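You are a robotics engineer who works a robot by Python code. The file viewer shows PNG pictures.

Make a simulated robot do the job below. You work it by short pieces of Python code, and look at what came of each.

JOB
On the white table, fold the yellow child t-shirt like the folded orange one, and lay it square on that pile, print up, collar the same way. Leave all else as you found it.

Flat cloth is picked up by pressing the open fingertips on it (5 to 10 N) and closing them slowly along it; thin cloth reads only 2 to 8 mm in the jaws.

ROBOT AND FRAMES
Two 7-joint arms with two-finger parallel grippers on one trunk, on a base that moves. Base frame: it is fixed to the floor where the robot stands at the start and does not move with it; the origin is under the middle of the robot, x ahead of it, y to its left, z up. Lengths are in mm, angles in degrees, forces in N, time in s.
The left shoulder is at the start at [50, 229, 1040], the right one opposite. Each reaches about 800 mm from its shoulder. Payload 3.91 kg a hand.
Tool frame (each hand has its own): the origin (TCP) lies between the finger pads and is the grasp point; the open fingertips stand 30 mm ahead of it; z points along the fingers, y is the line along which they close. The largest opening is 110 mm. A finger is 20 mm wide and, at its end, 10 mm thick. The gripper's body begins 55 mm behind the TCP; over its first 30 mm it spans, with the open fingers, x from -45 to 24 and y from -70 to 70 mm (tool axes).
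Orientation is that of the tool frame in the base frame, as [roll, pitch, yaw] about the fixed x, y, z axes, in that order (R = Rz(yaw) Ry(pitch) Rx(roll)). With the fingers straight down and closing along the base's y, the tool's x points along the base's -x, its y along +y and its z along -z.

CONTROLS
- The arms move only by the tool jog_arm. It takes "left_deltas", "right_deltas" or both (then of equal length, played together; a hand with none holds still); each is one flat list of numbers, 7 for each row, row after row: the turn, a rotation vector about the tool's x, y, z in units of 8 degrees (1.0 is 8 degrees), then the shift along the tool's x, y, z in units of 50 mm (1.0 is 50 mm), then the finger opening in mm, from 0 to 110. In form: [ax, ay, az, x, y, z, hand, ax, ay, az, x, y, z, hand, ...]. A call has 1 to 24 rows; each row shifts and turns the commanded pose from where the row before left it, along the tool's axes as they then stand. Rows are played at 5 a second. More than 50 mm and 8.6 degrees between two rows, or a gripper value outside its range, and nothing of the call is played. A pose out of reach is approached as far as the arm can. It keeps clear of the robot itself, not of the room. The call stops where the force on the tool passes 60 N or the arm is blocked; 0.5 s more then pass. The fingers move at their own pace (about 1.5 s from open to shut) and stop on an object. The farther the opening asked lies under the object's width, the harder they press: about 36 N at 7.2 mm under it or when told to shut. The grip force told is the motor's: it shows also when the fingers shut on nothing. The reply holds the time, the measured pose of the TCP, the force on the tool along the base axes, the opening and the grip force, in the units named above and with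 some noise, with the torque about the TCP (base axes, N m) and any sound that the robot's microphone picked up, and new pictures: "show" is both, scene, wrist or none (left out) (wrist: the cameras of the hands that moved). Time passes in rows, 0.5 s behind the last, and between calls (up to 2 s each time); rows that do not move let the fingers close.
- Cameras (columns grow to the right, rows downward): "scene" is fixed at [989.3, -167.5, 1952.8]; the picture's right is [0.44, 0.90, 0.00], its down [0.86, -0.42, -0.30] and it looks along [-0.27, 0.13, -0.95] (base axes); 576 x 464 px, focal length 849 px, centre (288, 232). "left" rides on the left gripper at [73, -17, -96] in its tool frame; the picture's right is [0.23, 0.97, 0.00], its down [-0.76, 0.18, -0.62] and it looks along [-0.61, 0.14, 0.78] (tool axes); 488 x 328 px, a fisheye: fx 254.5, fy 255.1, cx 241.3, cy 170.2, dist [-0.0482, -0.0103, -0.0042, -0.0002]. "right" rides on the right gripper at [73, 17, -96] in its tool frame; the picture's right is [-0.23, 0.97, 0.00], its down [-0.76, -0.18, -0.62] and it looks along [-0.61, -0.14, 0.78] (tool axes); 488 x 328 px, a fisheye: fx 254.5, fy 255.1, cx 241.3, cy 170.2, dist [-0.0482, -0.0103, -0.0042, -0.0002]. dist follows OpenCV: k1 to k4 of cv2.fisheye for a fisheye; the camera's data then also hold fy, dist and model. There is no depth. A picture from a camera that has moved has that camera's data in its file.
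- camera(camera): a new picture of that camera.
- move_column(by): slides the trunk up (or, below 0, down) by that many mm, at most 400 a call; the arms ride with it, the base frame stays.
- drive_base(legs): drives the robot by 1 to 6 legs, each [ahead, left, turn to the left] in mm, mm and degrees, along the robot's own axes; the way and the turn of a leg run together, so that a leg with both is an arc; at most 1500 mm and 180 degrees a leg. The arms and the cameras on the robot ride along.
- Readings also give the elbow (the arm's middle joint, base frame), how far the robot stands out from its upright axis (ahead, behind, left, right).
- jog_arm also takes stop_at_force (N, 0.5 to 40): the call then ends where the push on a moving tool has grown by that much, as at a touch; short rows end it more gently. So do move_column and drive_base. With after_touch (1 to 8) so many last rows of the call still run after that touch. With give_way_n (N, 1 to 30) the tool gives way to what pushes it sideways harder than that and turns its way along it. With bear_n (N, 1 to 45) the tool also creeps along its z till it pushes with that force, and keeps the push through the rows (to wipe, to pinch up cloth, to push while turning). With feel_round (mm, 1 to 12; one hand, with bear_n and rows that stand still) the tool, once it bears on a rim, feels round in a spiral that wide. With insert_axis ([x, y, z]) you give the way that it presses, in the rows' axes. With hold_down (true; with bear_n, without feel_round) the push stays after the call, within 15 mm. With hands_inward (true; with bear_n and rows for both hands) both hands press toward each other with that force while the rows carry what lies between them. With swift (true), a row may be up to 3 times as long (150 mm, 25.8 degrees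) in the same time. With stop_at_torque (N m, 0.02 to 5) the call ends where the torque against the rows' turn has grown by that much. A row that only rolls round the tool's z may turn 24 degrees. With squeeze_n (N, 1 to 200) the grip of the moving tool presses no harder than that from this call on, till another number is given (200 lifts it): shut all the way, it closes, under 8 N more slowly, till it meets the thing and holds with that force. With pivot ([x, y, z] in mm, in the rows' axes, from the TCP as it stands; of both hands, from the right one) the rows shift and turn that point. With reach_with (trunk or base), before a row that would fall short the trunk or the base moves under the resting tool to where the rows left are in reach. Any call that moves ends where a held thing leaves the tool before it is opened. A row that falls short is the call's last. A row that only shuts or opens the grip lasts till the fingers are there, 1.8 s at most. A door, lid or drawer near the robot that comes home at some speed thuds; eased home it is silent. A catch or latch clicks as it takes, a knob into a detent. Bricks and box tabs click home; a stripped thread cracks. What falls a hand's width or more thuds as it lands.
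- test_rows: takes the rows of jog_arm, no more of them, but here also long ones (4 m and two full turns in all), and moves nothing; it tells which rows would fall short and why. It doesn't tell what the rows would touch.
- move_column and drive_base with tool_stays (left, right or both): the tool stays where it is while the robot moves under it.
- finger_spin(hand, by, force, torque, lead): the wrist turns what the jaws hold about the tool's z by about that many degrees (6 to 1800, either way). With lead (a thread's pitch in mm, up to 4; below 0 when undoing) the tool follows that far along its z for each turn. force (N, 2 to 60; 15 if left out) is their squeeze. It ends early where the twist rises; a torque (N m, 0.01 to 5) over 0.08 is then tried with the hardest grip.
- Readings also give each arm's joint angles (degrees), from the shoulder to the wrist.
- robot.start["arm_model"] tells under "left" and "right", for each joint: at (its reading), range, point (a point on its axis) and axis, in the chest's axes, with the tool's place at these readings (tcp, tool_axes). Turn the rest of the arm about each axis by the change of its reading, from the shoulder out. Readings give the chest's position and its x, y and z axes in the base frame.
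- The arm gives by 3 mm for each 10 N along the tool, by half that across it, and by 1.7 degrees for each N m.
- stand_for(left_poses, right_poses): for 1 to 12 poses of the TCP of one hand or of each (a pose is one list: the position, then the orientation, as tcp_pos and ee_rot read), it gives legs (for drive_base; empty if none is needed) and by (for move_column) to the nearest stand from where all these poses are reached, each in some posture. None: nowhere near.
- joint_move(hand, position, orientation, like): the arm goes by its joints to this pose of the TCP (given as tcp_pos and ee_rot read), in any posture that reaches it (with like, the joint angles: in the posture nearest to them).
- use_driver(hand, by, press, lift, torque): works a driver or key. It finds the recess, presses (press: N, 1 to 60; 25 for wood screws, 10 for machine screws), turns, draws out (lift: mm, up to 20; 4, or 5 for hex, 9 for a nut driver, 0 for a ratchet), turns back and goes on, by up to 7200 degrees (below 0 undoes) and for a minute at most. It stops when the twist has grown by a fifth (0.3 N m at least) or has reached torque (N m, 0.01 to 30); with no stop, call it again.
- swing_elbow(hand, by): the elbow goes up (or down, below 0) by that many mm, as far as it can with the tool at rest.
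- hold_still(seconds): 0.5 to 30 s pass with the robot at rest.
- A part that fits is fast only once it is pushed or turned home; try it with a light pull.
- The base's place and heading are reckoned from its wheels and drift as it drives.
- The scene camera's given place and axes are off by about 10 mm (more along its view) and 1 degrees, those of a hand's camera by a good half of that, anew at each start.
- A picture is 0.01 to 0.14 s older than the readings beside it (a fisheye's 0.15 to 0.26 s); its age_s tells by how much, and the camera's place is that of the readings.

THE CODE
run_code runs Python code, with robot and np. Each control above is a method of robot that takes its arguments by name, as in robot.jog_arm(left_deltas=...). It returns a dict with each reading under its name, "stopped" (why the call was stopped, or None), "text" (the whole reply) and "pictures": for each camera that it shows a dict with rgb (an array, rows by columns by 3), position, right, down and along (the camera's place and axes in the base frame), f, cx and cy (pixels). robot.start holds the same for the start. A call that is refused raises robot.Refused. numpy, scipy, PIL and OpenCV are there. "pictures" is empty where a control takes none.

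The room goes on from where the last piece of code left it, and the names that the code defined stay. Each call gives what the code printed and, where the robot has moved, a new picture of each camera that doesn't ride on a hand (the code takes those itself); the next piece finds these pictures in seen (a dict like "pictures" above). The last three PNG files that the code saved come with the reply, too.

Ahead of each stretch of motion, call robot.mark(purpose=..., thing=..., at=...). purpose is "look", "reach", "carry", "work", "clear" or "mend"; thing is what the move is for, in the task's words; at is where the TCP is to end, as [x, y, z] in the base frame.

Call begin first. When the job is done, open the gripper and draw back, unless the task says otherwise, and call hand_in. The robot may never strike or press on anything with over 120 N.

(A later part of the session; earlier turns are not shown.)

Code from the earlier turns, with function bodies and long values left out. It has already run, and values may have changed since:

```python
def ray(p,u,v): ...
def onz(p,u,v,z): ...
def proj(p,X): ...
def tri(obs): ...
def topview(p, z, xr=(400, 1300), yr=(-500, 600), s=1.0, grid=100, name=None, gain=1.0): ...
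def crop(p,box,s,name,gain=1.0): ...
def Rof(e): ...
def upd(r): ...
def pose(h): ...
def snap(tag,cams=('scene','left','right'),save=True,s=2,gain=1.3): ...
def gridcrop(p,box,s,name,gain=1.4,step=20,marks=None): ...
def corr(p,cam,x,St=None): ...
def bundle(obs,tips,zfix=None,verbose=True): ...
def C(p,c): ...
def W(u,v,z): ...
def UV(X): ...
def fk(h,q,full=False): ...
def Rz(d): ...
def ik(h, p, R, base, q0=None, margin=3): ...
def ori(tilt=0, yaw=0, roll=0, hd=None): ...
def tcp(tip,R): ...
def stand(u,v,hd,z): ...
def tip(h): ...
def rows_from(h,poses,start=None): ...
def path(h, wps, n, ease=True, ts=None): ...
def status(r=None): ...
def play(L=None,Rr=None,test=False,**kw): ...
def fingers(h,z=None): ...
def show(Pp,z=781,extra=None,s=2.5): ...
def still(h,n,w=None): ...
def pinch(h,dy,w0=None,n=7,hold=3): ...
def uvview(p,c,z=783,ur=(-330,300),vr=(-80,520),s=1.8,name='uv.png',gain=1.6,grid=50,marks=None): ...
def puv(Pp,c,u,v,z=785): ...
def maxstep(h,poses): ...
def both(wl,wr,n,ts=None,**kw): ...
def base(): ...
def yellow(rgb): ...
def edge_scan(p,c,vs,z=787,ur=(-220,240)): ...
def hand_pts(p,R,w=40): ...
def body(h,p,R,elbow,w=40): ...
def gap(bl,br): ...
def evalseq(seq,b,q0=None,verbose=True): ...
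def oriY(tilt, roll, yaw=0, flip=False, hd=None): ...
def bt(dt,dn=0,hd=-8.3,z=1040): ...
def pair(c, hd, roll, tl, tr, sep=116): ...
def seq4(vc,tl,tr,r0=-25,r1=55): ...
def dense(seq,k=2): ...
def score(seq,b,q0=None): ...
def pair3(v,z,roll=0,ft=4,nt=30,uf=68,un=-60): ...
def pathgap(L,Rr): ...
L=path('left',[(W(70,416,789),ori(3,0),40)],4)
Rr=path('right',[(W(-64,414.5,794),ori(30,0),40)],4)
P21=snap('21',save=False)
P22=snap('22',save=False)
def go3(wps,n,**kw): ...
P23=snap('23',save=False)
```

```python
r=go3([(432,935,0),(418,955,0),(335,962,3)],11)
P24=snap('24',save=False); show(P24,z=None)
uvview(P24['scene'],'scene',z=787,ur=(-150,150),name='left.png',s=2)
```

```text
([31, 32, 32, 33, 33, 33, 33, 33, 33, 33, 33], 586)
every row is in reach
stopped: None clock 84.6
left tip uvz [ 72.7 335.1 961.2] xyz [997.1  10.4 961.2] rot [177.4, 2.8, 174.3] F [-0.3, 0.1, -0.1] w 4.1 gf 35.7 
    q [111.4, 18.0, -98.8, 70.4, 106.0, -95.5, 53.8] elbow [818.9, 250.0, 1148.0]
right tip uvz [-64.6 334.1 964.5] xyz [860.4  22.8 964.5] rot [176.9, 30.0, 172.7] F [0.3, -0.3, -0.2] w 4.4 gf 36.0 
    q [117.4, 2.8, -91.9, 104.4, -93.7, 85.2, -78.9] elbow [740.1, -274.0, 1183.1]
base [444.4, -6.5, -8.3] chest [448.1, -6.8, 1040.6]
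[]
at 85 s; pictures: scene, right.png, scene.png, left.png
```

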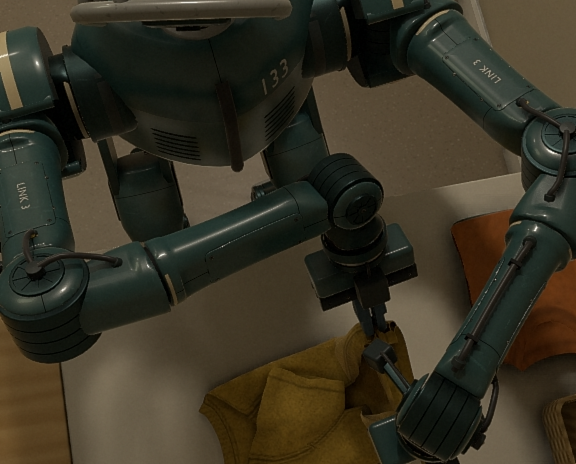

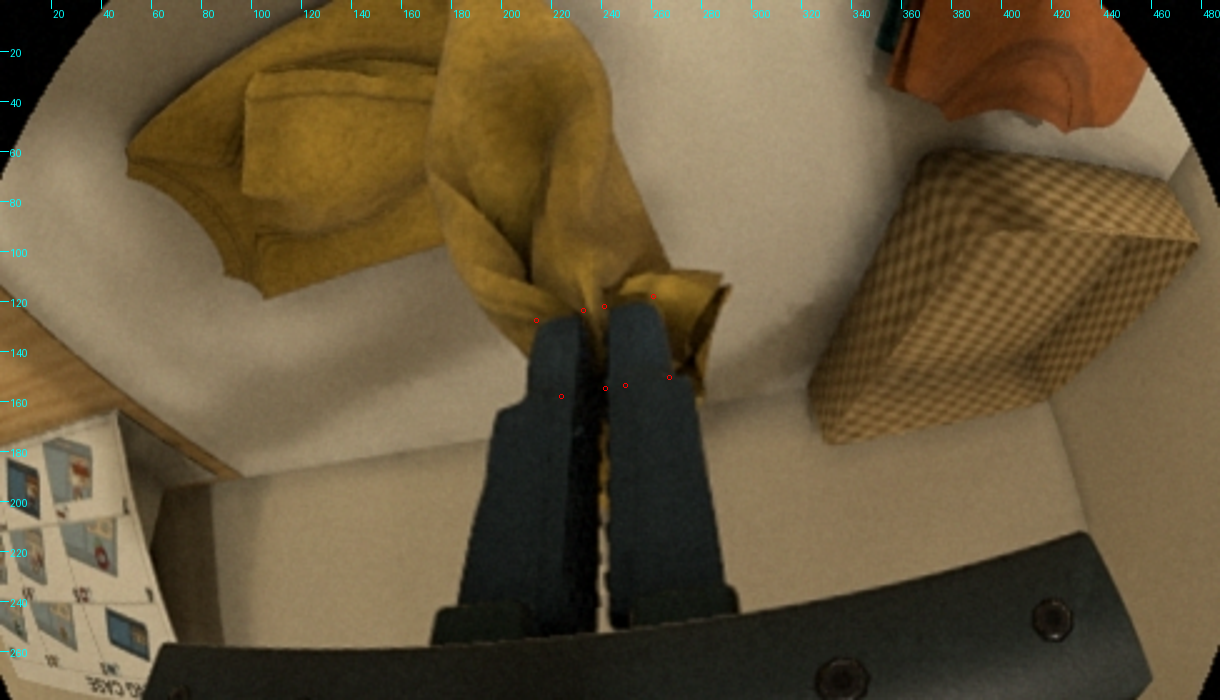

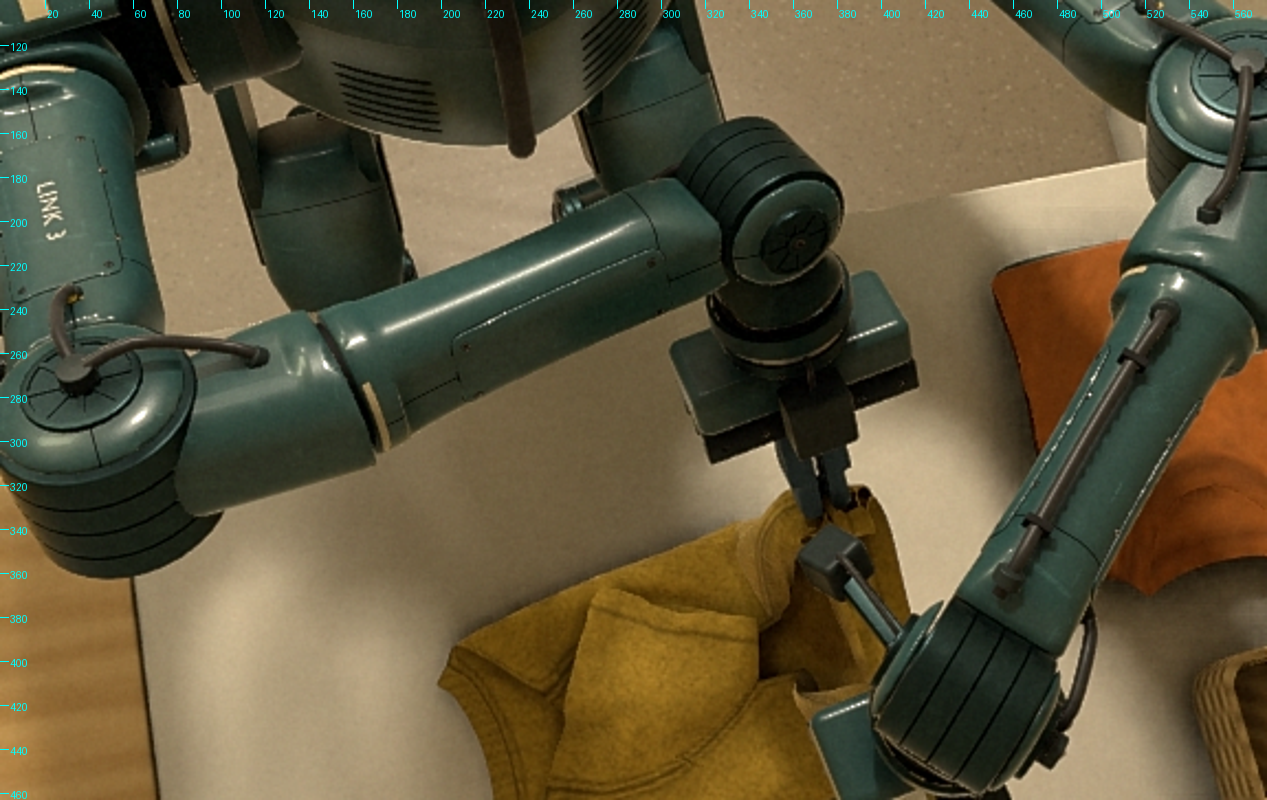

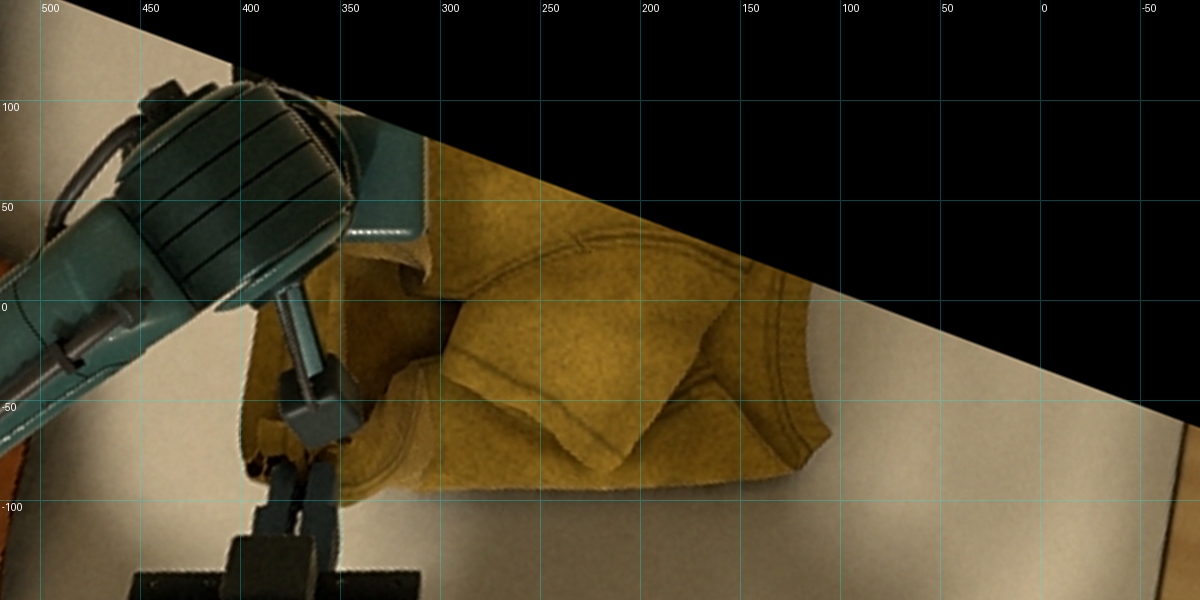

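```python
def go3(wps,n,**kw):
    wl=[(W(72+du,v,z),ori(3,0,ro),0) for v,z,ro,du in wps]; wr=[(W(-64+du,v-2,z+3),ori(30,0,ro),0) for v,z,ro,du in wps]
    L,Rr=both(wl,wr,n); print(pathgap(L,Rr)); t=play(L,Rr,test=True)
    if 'every row' in t['text']: return play(L,Rr,**kw)
r=go3([(272,925,9,-6),(222,875,14,-11),(186,830,18,-13)],13)
P25=snap('25',save=False); show(P25,z=None)
uvview(P25['scene'],'scene',z=792,ur=(-150,150),name='scene.png',s=2)
```

```text
([34, 34, 34, 33, 33, 33, 33, 33, 33, 33, 33, 33, 33], 497)
every row is in reach
stopped: None clock 87.6
left tip uvz [ 59.5 186.7 829.3] xyz [ 969.5 -135.9  829.3] rot [161.7, 3.1, 173.4] F [0.2, 0.2, 0.2] w 3.7 gf 36.1 
    q [96.6, -19.6, -108.2, 36.7, 97.4, -96.6, 56.1] elbow [794.2, 51.9, 1067.1]
right tip uvz [-76.2 184.5 832.7] xyz [ 834.2 -124.9  832.7] rot [159.4, 28.2, 164.5] F [0.4, -0.2, -0.1] w 4.1 gf 36.1 
    q [99.7, 41.8, -106.0, 136.3, -125.5, 65.0, -73.1] elbow [678.1, -464.9, 1076.1]
base [444.4, -6.6, -8.3] chest [448.1, -6.9, 1040.2]
[]
at 88 s; pictures: scene, left.png, right.png, scene.png
```

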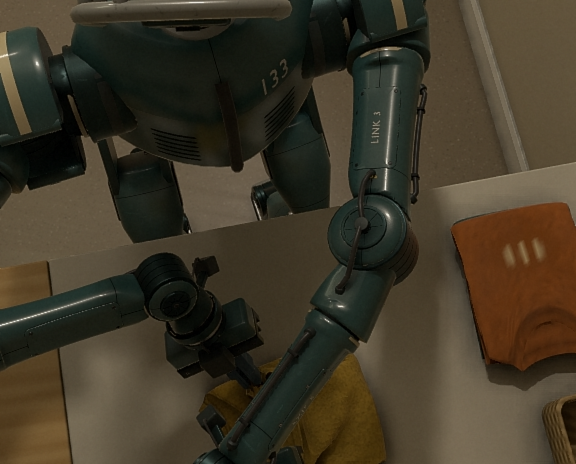

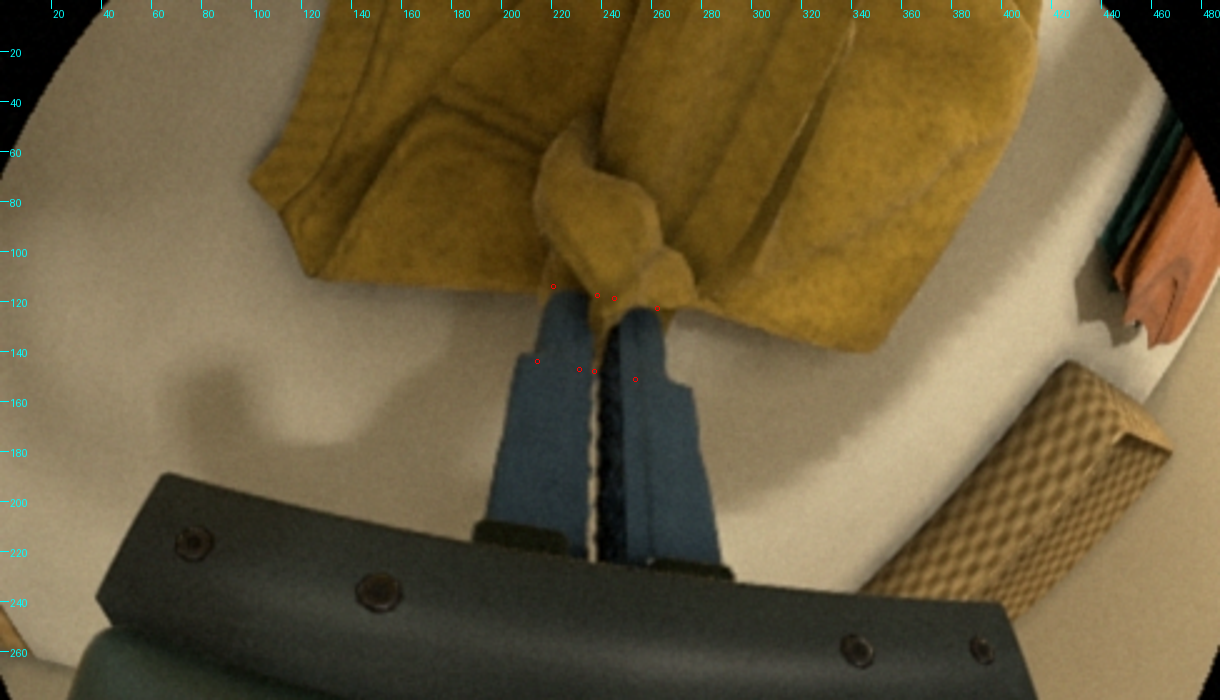

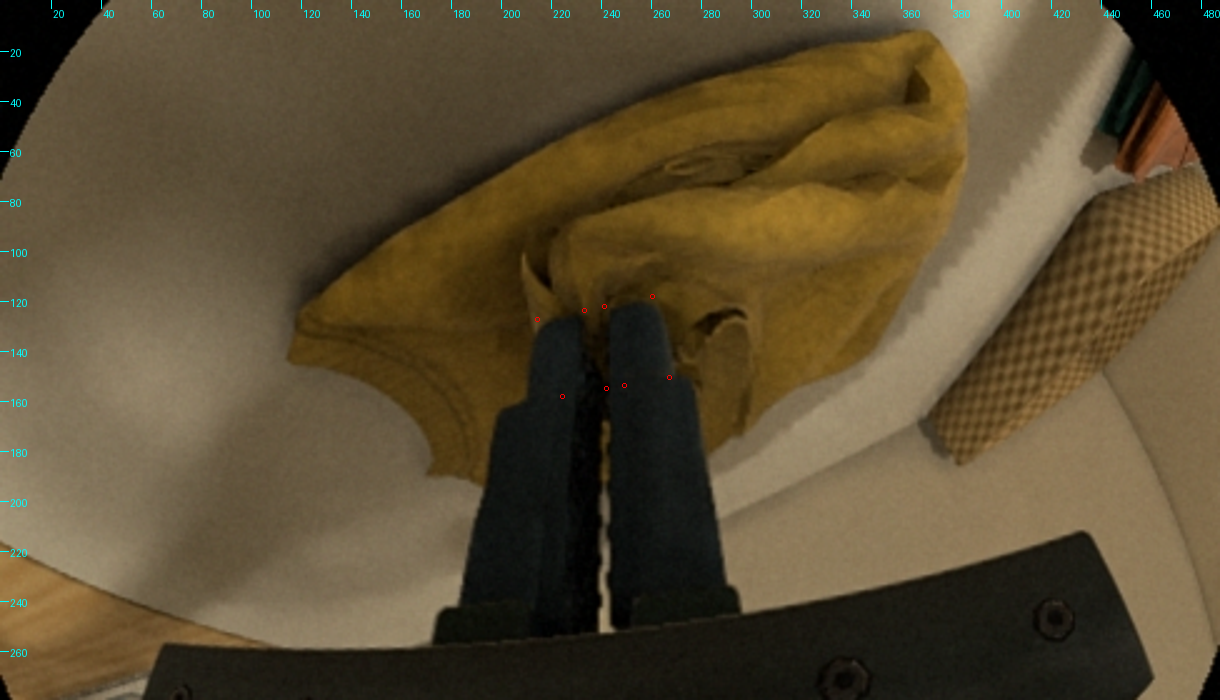

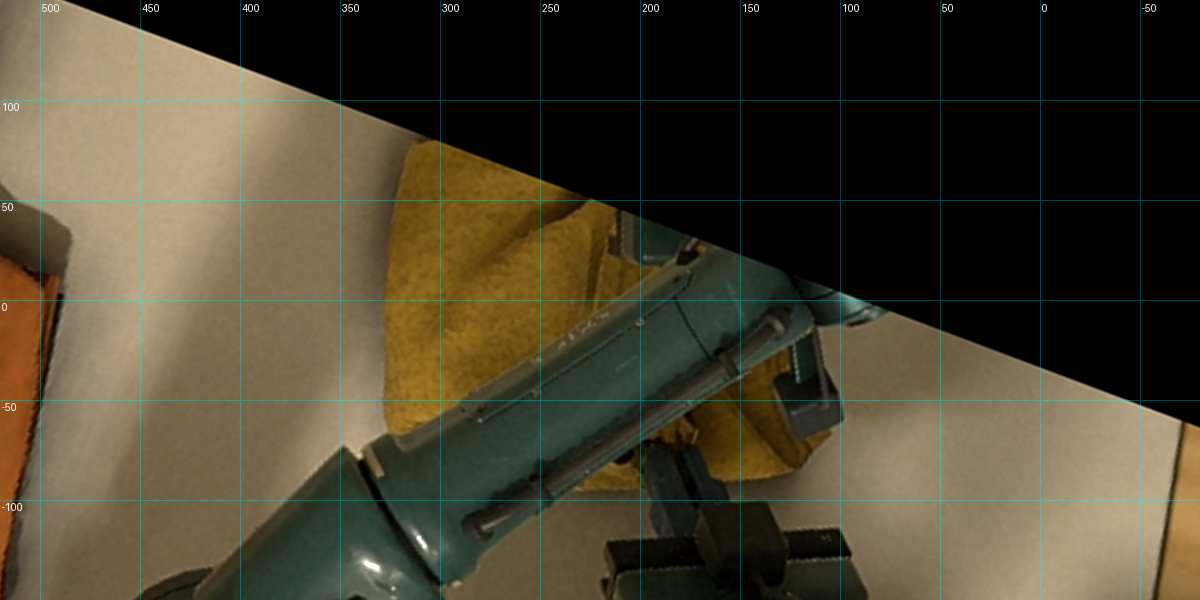

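```python
L=path('left',[(W(60,182,822),ori(3,0,16),0)],2); Rr=path('right',[(W(-78,180,824),ori(30,0,16),0)],2)
for w in (12,22,32,32):
    L.append((L[-1][0],L[-1][1],w)); Rr.append((Rr[-1][0],Rr[-1][1],w))
r=play(L,Rr)
robot.mark(purpose='clear',thing='hem of the yellow t-shirt',at=[float(x) for x in W(-60,420,960)])
L,Rr=both([(W(62,182,868),ori(3,0,8),34),(W(50,290,925),ori(3,0,0),40),(W(-40,430,930),ori(8,0,0),44)],
          [(W(-84,176,870),ori(28,0,8),34),(W(-88,172,915),ori(16,0,0),40),(W(-55,215,935),ori(2,0,0),44)],12)
g=pathgap(L,Rr); print(g)
t=play(L,Rr,test=True)
if min(g[0])>15 and 'every row' in t['text']:
    r=play(L,Rr)
    P26=snap('26',save=False); show(P26,z=None)
```

```text
stopped: None clock 98.7
left tip uvz [ 59.8 181.8 822.5] xyz [ 969.3 -140.9  822.5] rot [163.8, 3.0, 173.5] F [-0.1, 0.0, 0.1] w 31.8 gf 0.0 
    q [95.9, -18.9, -107.4, 37.4, 97.4, -94.8, 56.5] elbow [796.0, 55.1, 1064.1]
right tip uvz [-78.  180.  824.1] xyz [ 832.  -129.2  824.1] rot [161.2, 29.2, 165.0] F [0.4, -0.3, -0.1] w 32.2 gf 0.1 
    q [98.9, 41.1, -107.1, 136.9, -128.0, 66.9, -72.0] elbow [680.9, -462.9, 1072.2]
base [444.4, -6.6, -8.3] chest [448.1, -6.9, 1040.2]
[]
([36, 37, 37, 38, 36, 28, 28, 28, 39, 50, 49, 63, 75], 637)
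every row is in reach
stopped: None clock 102.5
left tip uvz [-40.2 430.3 929.7] xyz [894.  116.2 929.7] rot [-179.8, 7.5, 174.4] F [0.1, 0.3, -0.2] w 43.7 gf 0.0 
    q [115.9, 48.2, -100.5, 114.3, 102.5, -88.3, 67.2] elbow [758.9, 400.1, 1135.0]
right tip uvz [-53.8 215.1 934.9] xyz [859.5 -96.6 934.9] rot [-179.9, 1.8, 174.4] F [0.0, 0.1, -0.1] w 42.2 gf 0.1 
    q [111.6, 20.5, -94.9, 98.4, -71.4, 89.4, -105.4] elbow [727.0, -368.9, 1149.0]
base [444.4, -6.6, -8.3] chest [448.3, -7.0, 1040.7]
[]
at 103 s; pictures: scene, left.png, right.png, scene.png
```

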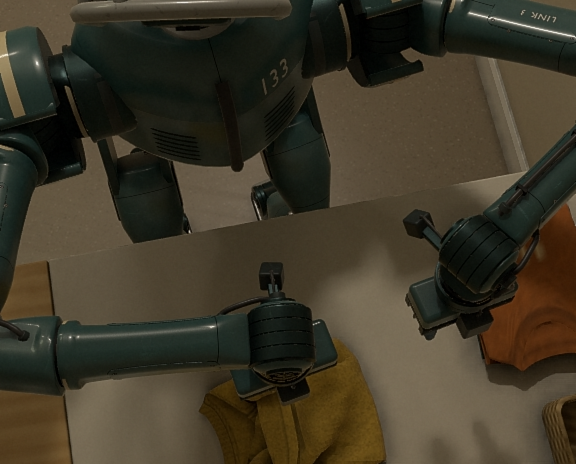

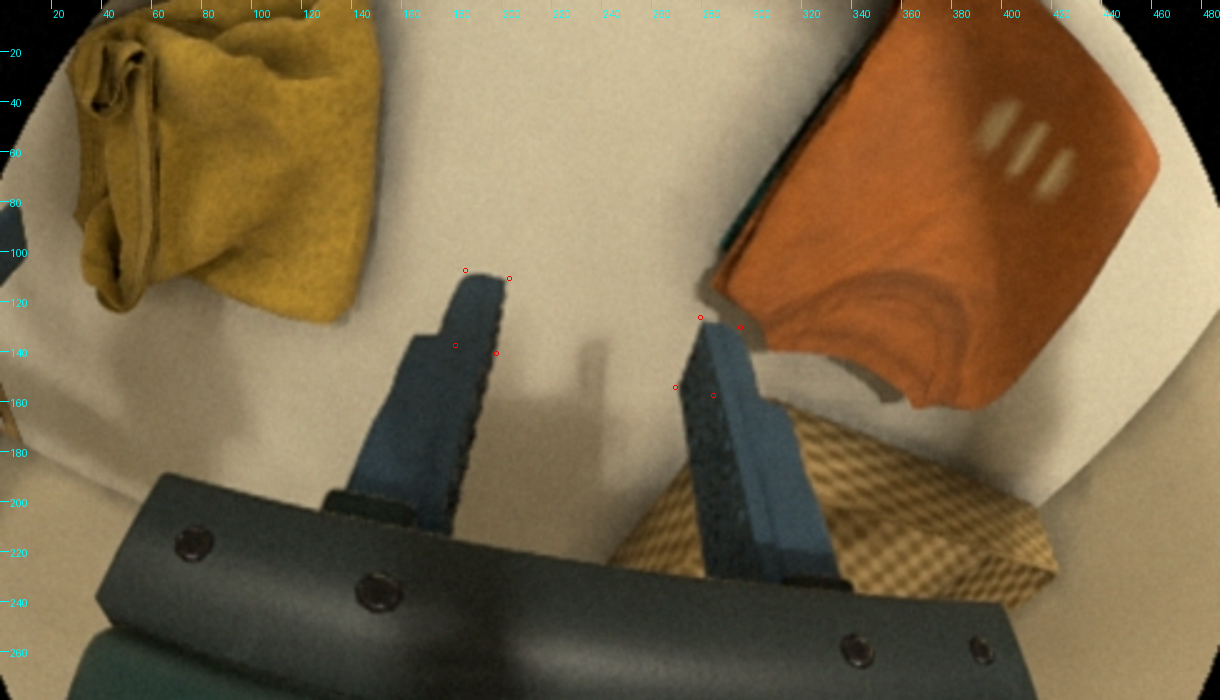

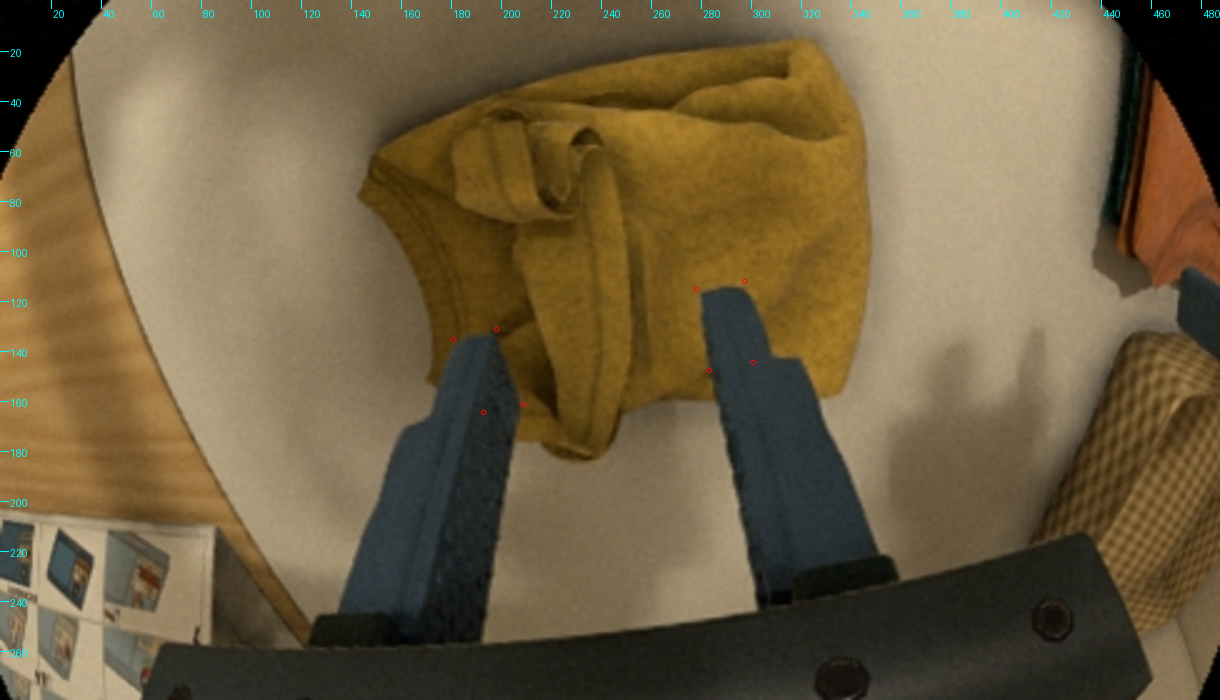

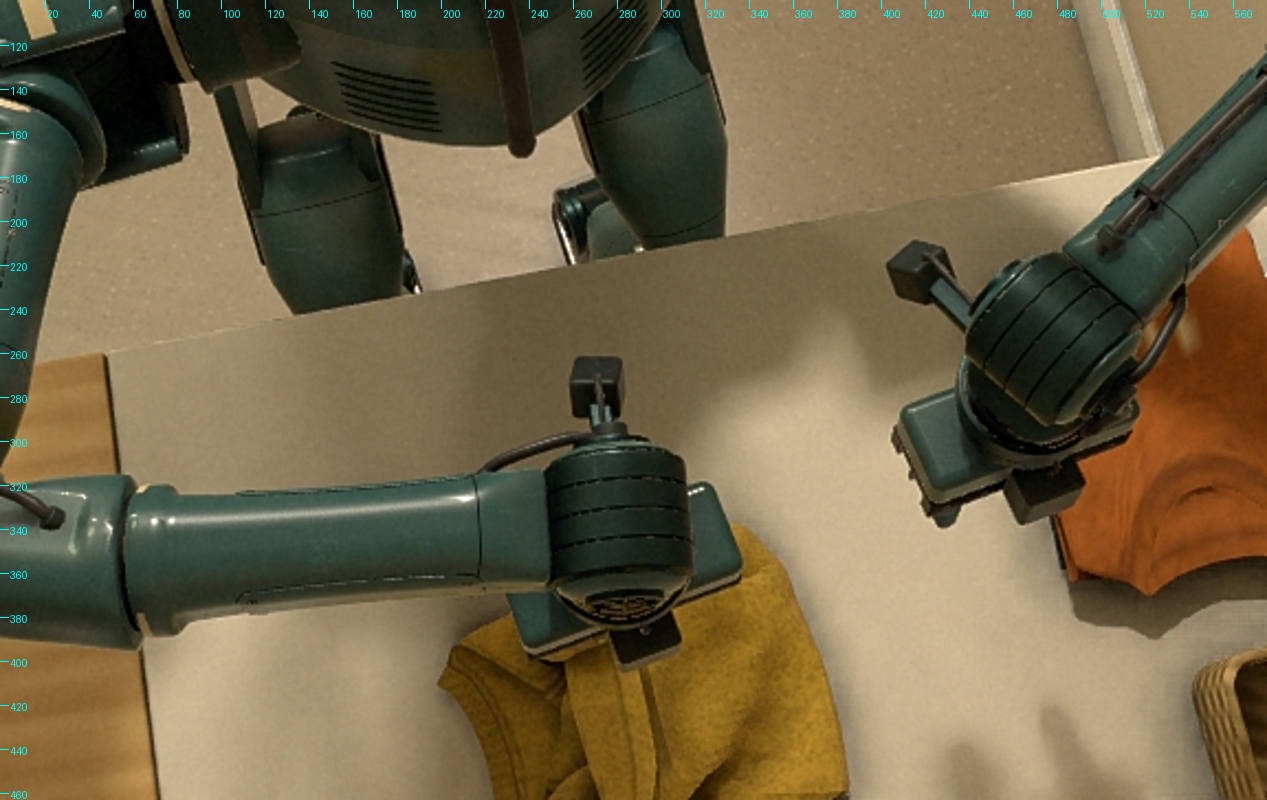

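```python
uvview(P26['right'],'right',z=792,ur=(-130,130),vr=(60,380),s=3.4,name='right.png',gain=1.4,grid=20)
uvview(P26['left'],'left',z=792,ur=(-130,130),vr=(60,380),s=3.4,name='left.png',gain=1.3,grid=20)
uvview(P26['scene'],'scene',z=792,ur=(-130,130),vr=(60,380),s=3.4,name='scene.png',gain=1.8,grid=20)
```

```text
at 103 s; pictures: right.png, left.png, scene.png
```

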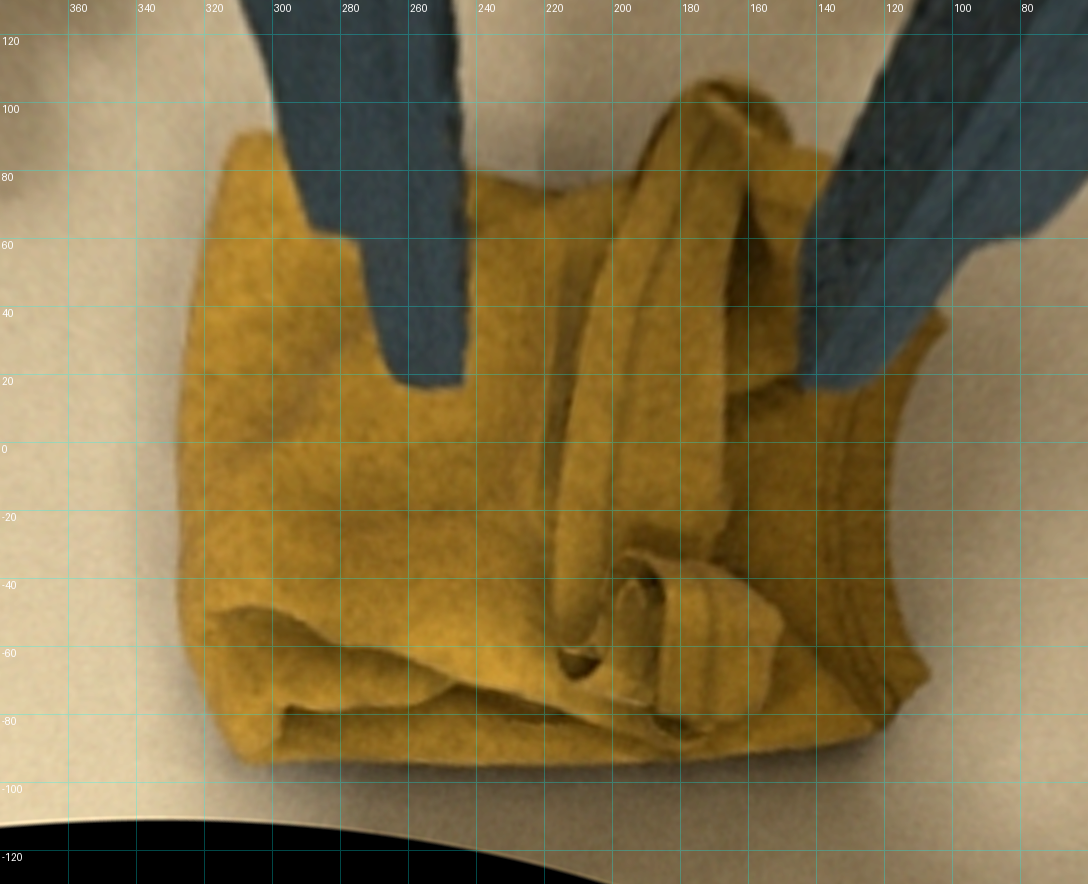

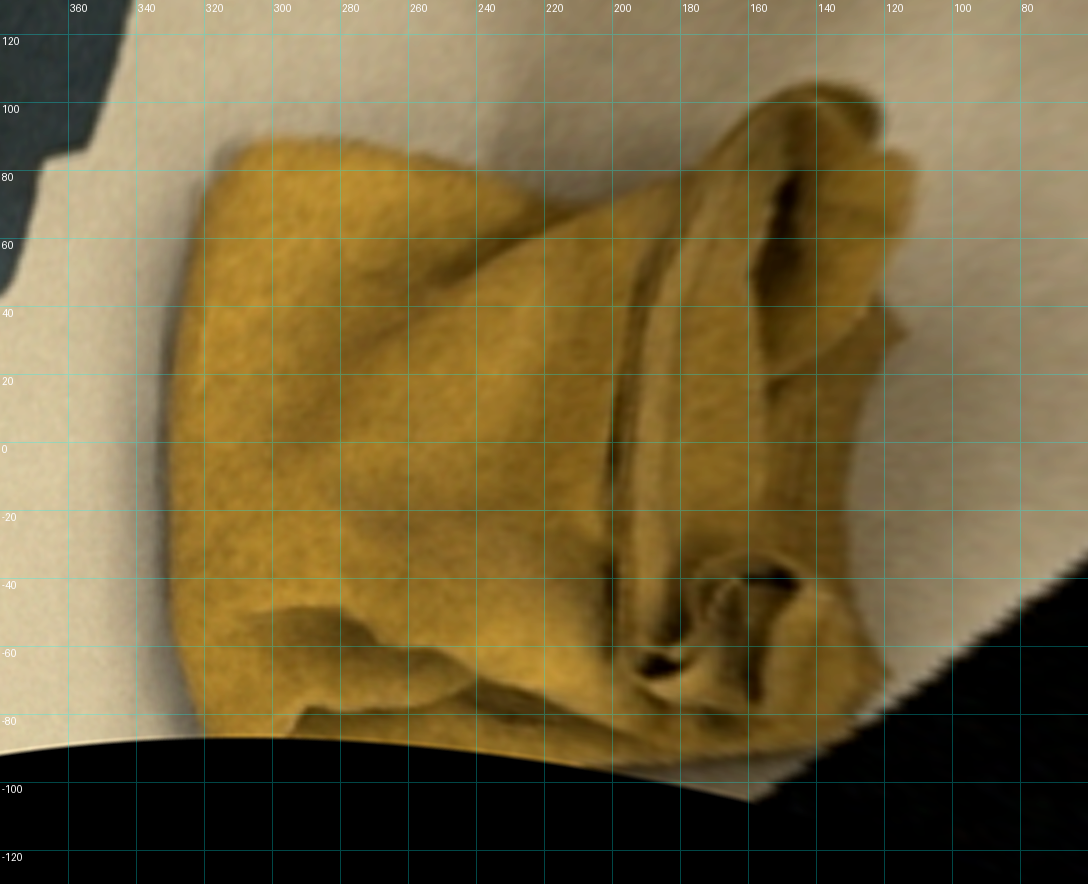

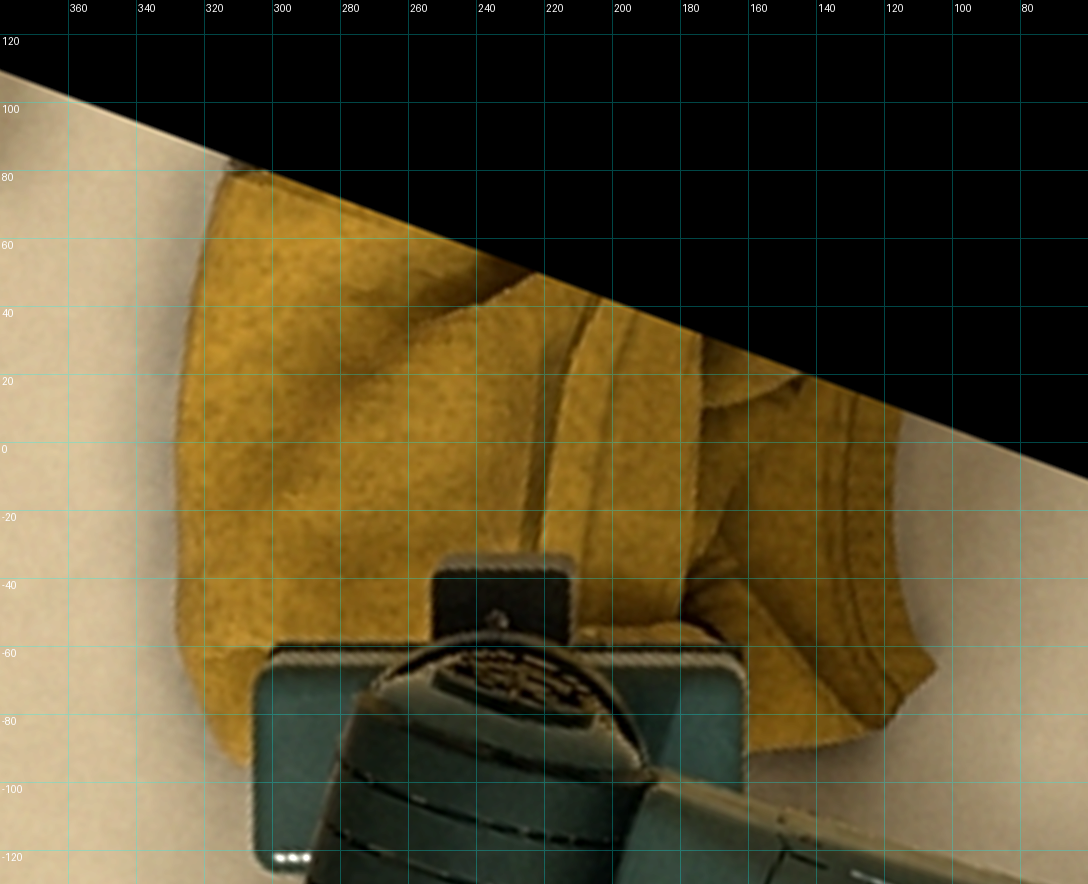

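```python
def tri_uv(items,z=792):
    # items: (pictures, cam, u, v) read off views rectified at height z
    ob=[]
    for Pp,c,u,v in items:
        q=C(Pp[c],c); px=proj(q,W(u,v,z)); ob.append((q,px[0],px[1]))
    X,e=tri(ob); return UV(X).round(1),e
for nm,a_,b_ in [('free edge mid',(0,213),(0,193)),('free edge -40',(-40,217),(-40,194)),('free edge +40',(40,205),(40,187)),('crest mid',(0,167),(0,155)),('near hole',(-66,210),(-66,188)),('near loop',(-38,192),(-40,155)),('far top',(107,170),(106,140)),('wrinkle',(-48,308),(-48,286)),('crease notch',(-78,296),(-78,289)),('wrinkle2',(-70,247),(-71,241))]:
    print(nm,tri_uv([(P26,'right',*a_),(P26,'left',*b_)]))
print('crease',[ (c,UV(C(P26[c],c)['position']).round()) for c in P26])
gridcrop(P26['left'],(10,0,170,140),7,'a.png',1.3,step=10); gridcrop(P26['right'],(130,5,360,195),5,'b.png',1.5,step=10)
```

```text
free edge mid (array([-12.4, 214.8, 816.9]), [0.2, 0.2])
free edge -40 (array([-49.6, 218.6, 820.2]), [0.2, 0.2])
free edge +40 (array([ 25.2, 207.4, 814.6]), [0.1, 0.1])
crest mid (array([ -7.7, 170.9, 807.5]), [0.1, 0.1])
near hole (array([-72.5, 212.3, 819.1]), [0.2, 0.2])
near loop (array([-53.8, 198.7, 834.8]), [1.0, 1.0])
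far top (array([ 73.5, 178.7, 828. ]), [0.5, 0.5])
wrinkle (array([-56.4, 299.9, 819.1]), [0.2, 0.2])
crease notch (array([-79.8, 293.6, 801.3]), [0.1, 0.1])
wrinkle2 (array([-72.3, 246.5, 800.1]), [0.5, 0.5])
crease [('scene', array([  73.,  167., 1943.])), ('left', array([-128.,  416., 1046.])), ('right', array([-126.,  232., 1048.]))]
at 103 s; pictures: a.png, b.png
```

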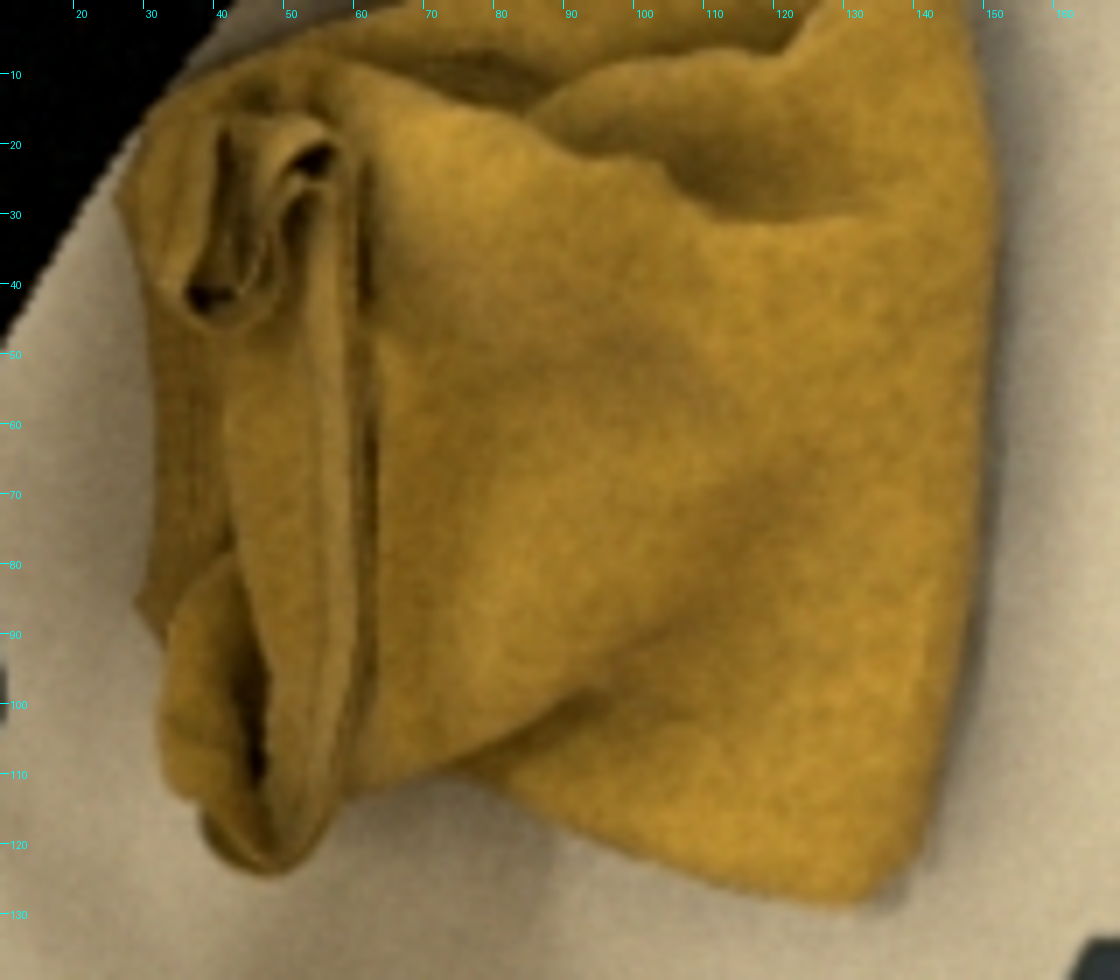

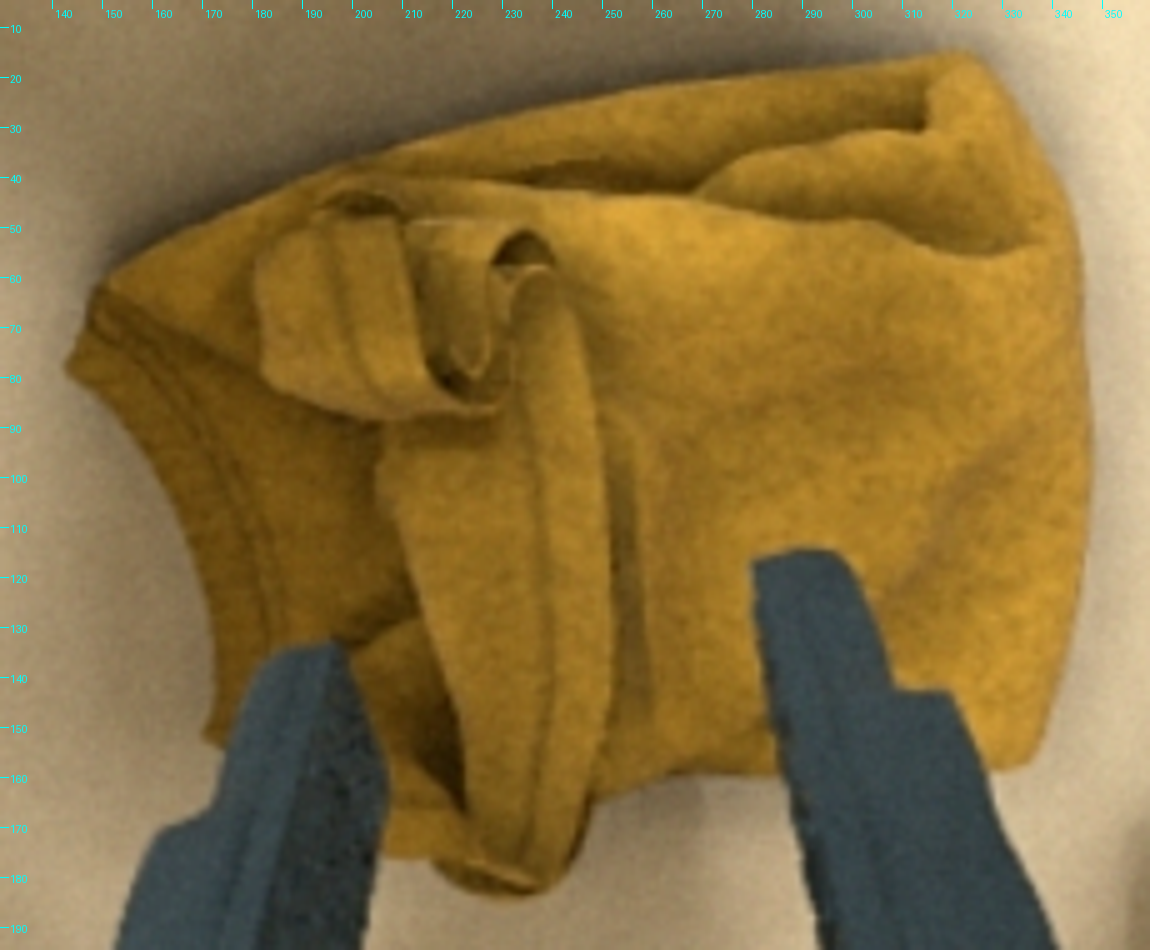

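```python
robot.mark(purpose='work',thing='smooth the doubled-back hem of the yellow t-shirt',at=[float(x) for x in W(50,100,835)])
RL=ori(33,0,0); RRt=ori(0,0,0)
L,Rr=both([(W(-60,350,890),ori(31,0),24),(W(-64,250,826),RL,14)],[(W(42,232,885),RRt,24),(W(52,246,818),RRt,14)],9)
g=pathgap(L,Rr); print(g); t=play(L,Rr,test=True)
if min(g[0])>15 and 'every row' in t['text']:
    r=play(L,Rr)
    P27=snap('27',save=False); show(P27,z=None)
```

```text
([63, 44, 43, 31, 23, 22, 25, 25, 26], 635)
every row is in reach
stopped: None clock 104.9
left tip uvz [-62.7 249.6 824.7] xyz [854.  -61.5 824.7] rot [179.8, 33.3, 174.5] F [0.2, 0.0, -0.1] w 12.9 gf 0.1 
    q [104.8, 11.6, -108.5, 121.2, 63.5, -82.9, 116.7] elbow [832.0, 213.9, 1111.9]
right tip uvz [ 51.5 245.  817.9] xyz [967.3 -77.2 817.9] rot [-179.8, -0.4, 174.4] F [-0.1, 0.1, 0.0] w 15.5 gf 0.1 
    q [97.4, 6.1, -102.5, 67.4, -78.4, 82.6, -122.8] elbow [768.9, -298.1, 1075.2]
base [444.4, -6.5, -8.3] chest [448.1, -7.1, 1039.6]
[]
at 105 s; pictures: scene, left.png, right.png, scene.png
```

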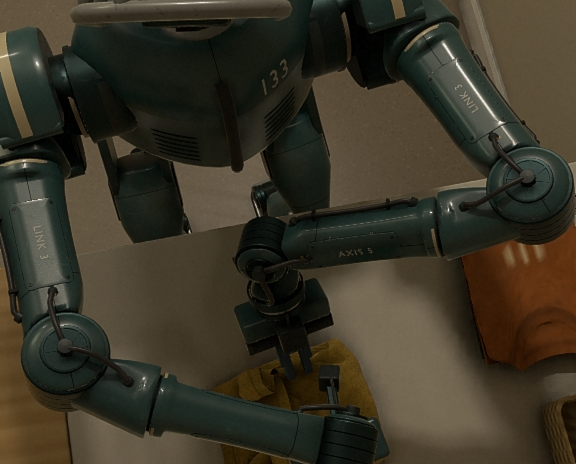

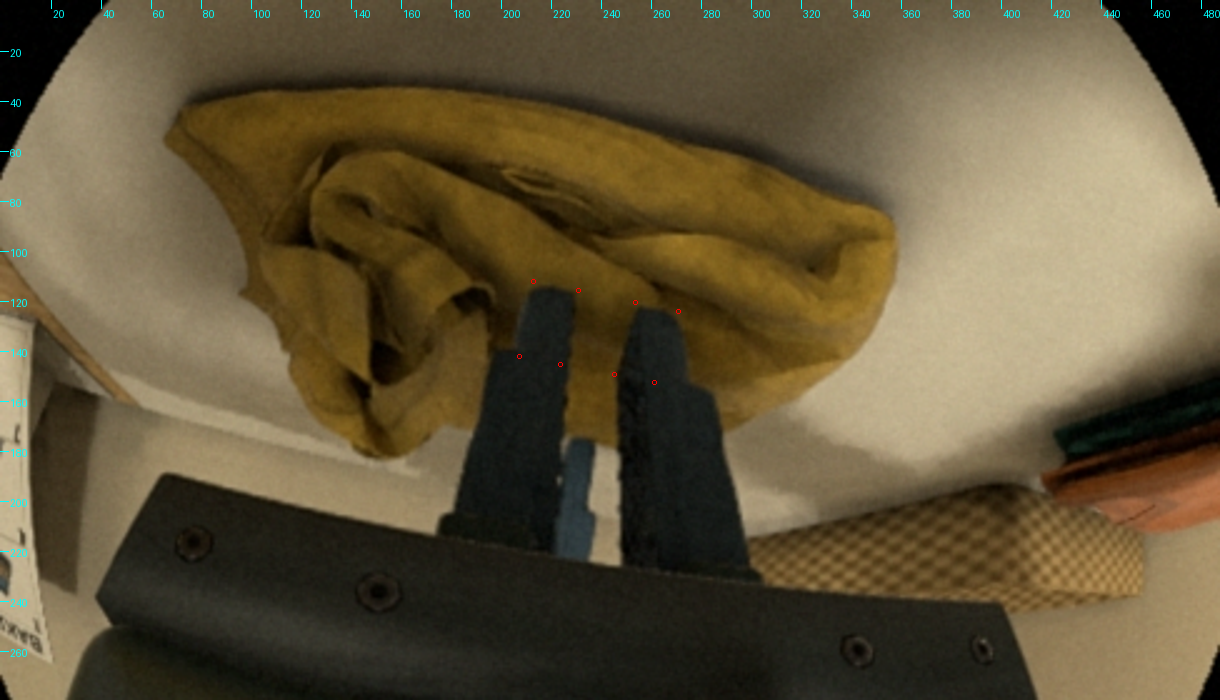

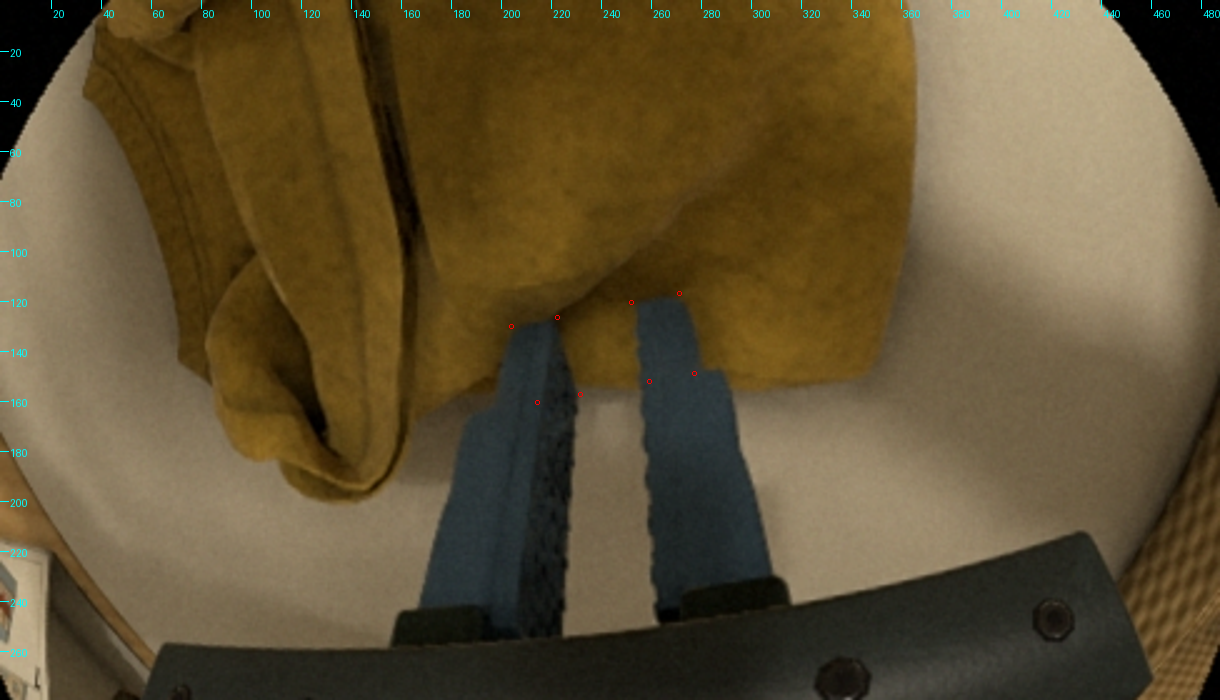

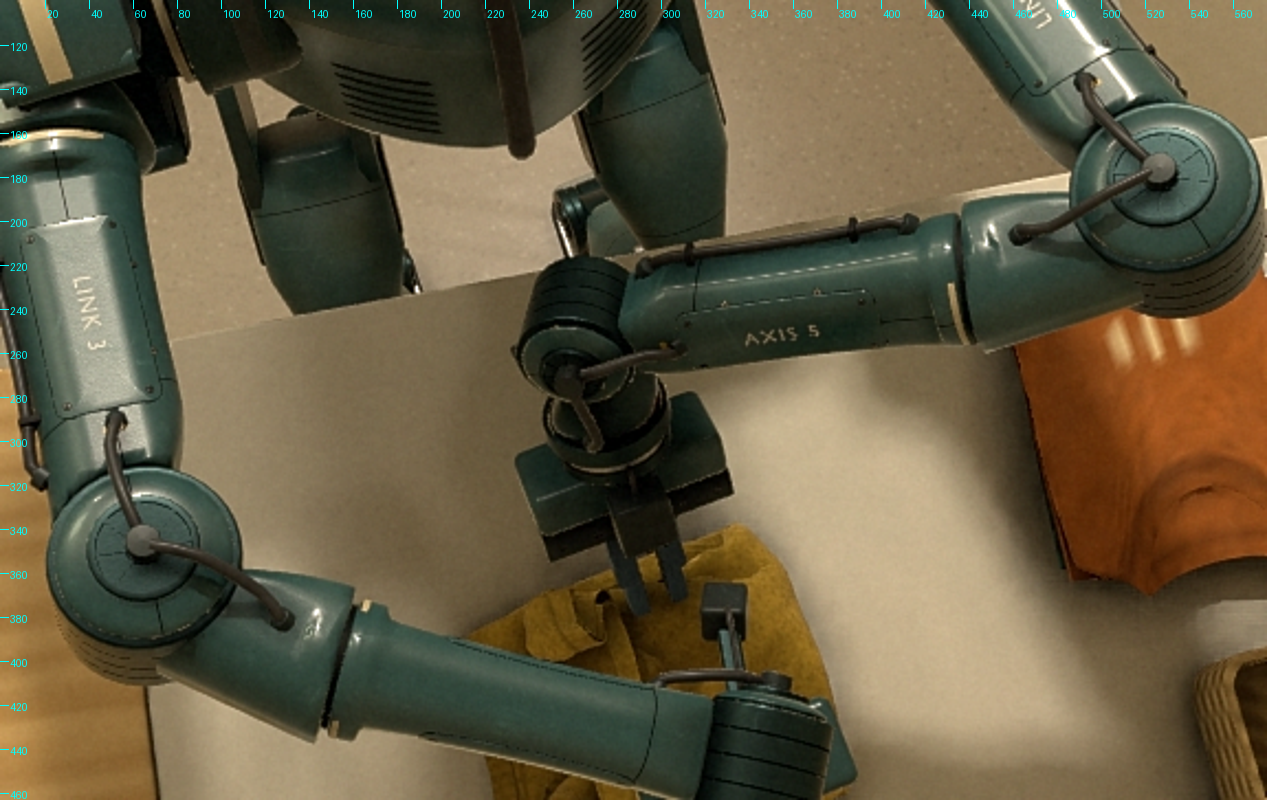

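```python
wl=[(W(-63,v,z),RL,14) for v,z in[(232,818),(205,818),(178,817),(152,814),(128,811),(104,815),(112,860)]]
wr=[(W(52,v,z),RRt,14) for v,z in[(228,811),(200,811),(175,811),(150,808),(126,805),(102,809),(110,854)]]
L,Rr=both(wl,wr,17)
g=pathgap(L,Rr); print(g); t=play(L,Rr,test=True)
if min(g[0])>15 and 'every row' in t['text']:
    r=play(L,Rr)
    P28=snap('28',save=False); show(P28,z=None)
```

```text
([26, 26, 25, 25, 25, 25, 25, 25, 25, 26, 25, 25, 25, 25, 25, 25, 25], 471)
every row is in reach
stopped: None clock 109.2
left tip uvz [-63.1 113.  861.4] xyz [ 840.3 -197.3  861.4] rot [-179.6, 33.0, 174.7] F [0.0, 0.1, -0.3] w 12.9 gf 0.0 
    q [103.7, -10.7, -99.5, 95.1, 70.9, -87.3, 110.3] elbow [808.8, 95.9, 1108.0]
right tip uvz [ 52.  110.1 853.8] xyz [ 954.6 -211.5  853.8] rot [179.9, 0.3, 174.4] F [0.0, -0.4, 0.0] w 12.6 gf 0.1 
    q [101.6, 27.6, -101.6, 81.0, -79.1, 85.3, -130.5] elbow [723.9, -405.0, 1093.2]
base [444.4, -6.6, -8.3] chest [448.4, -7.1, 1040.3]
[]
at 109 s; pictures: scene, left.png, right.png, scene.png
```

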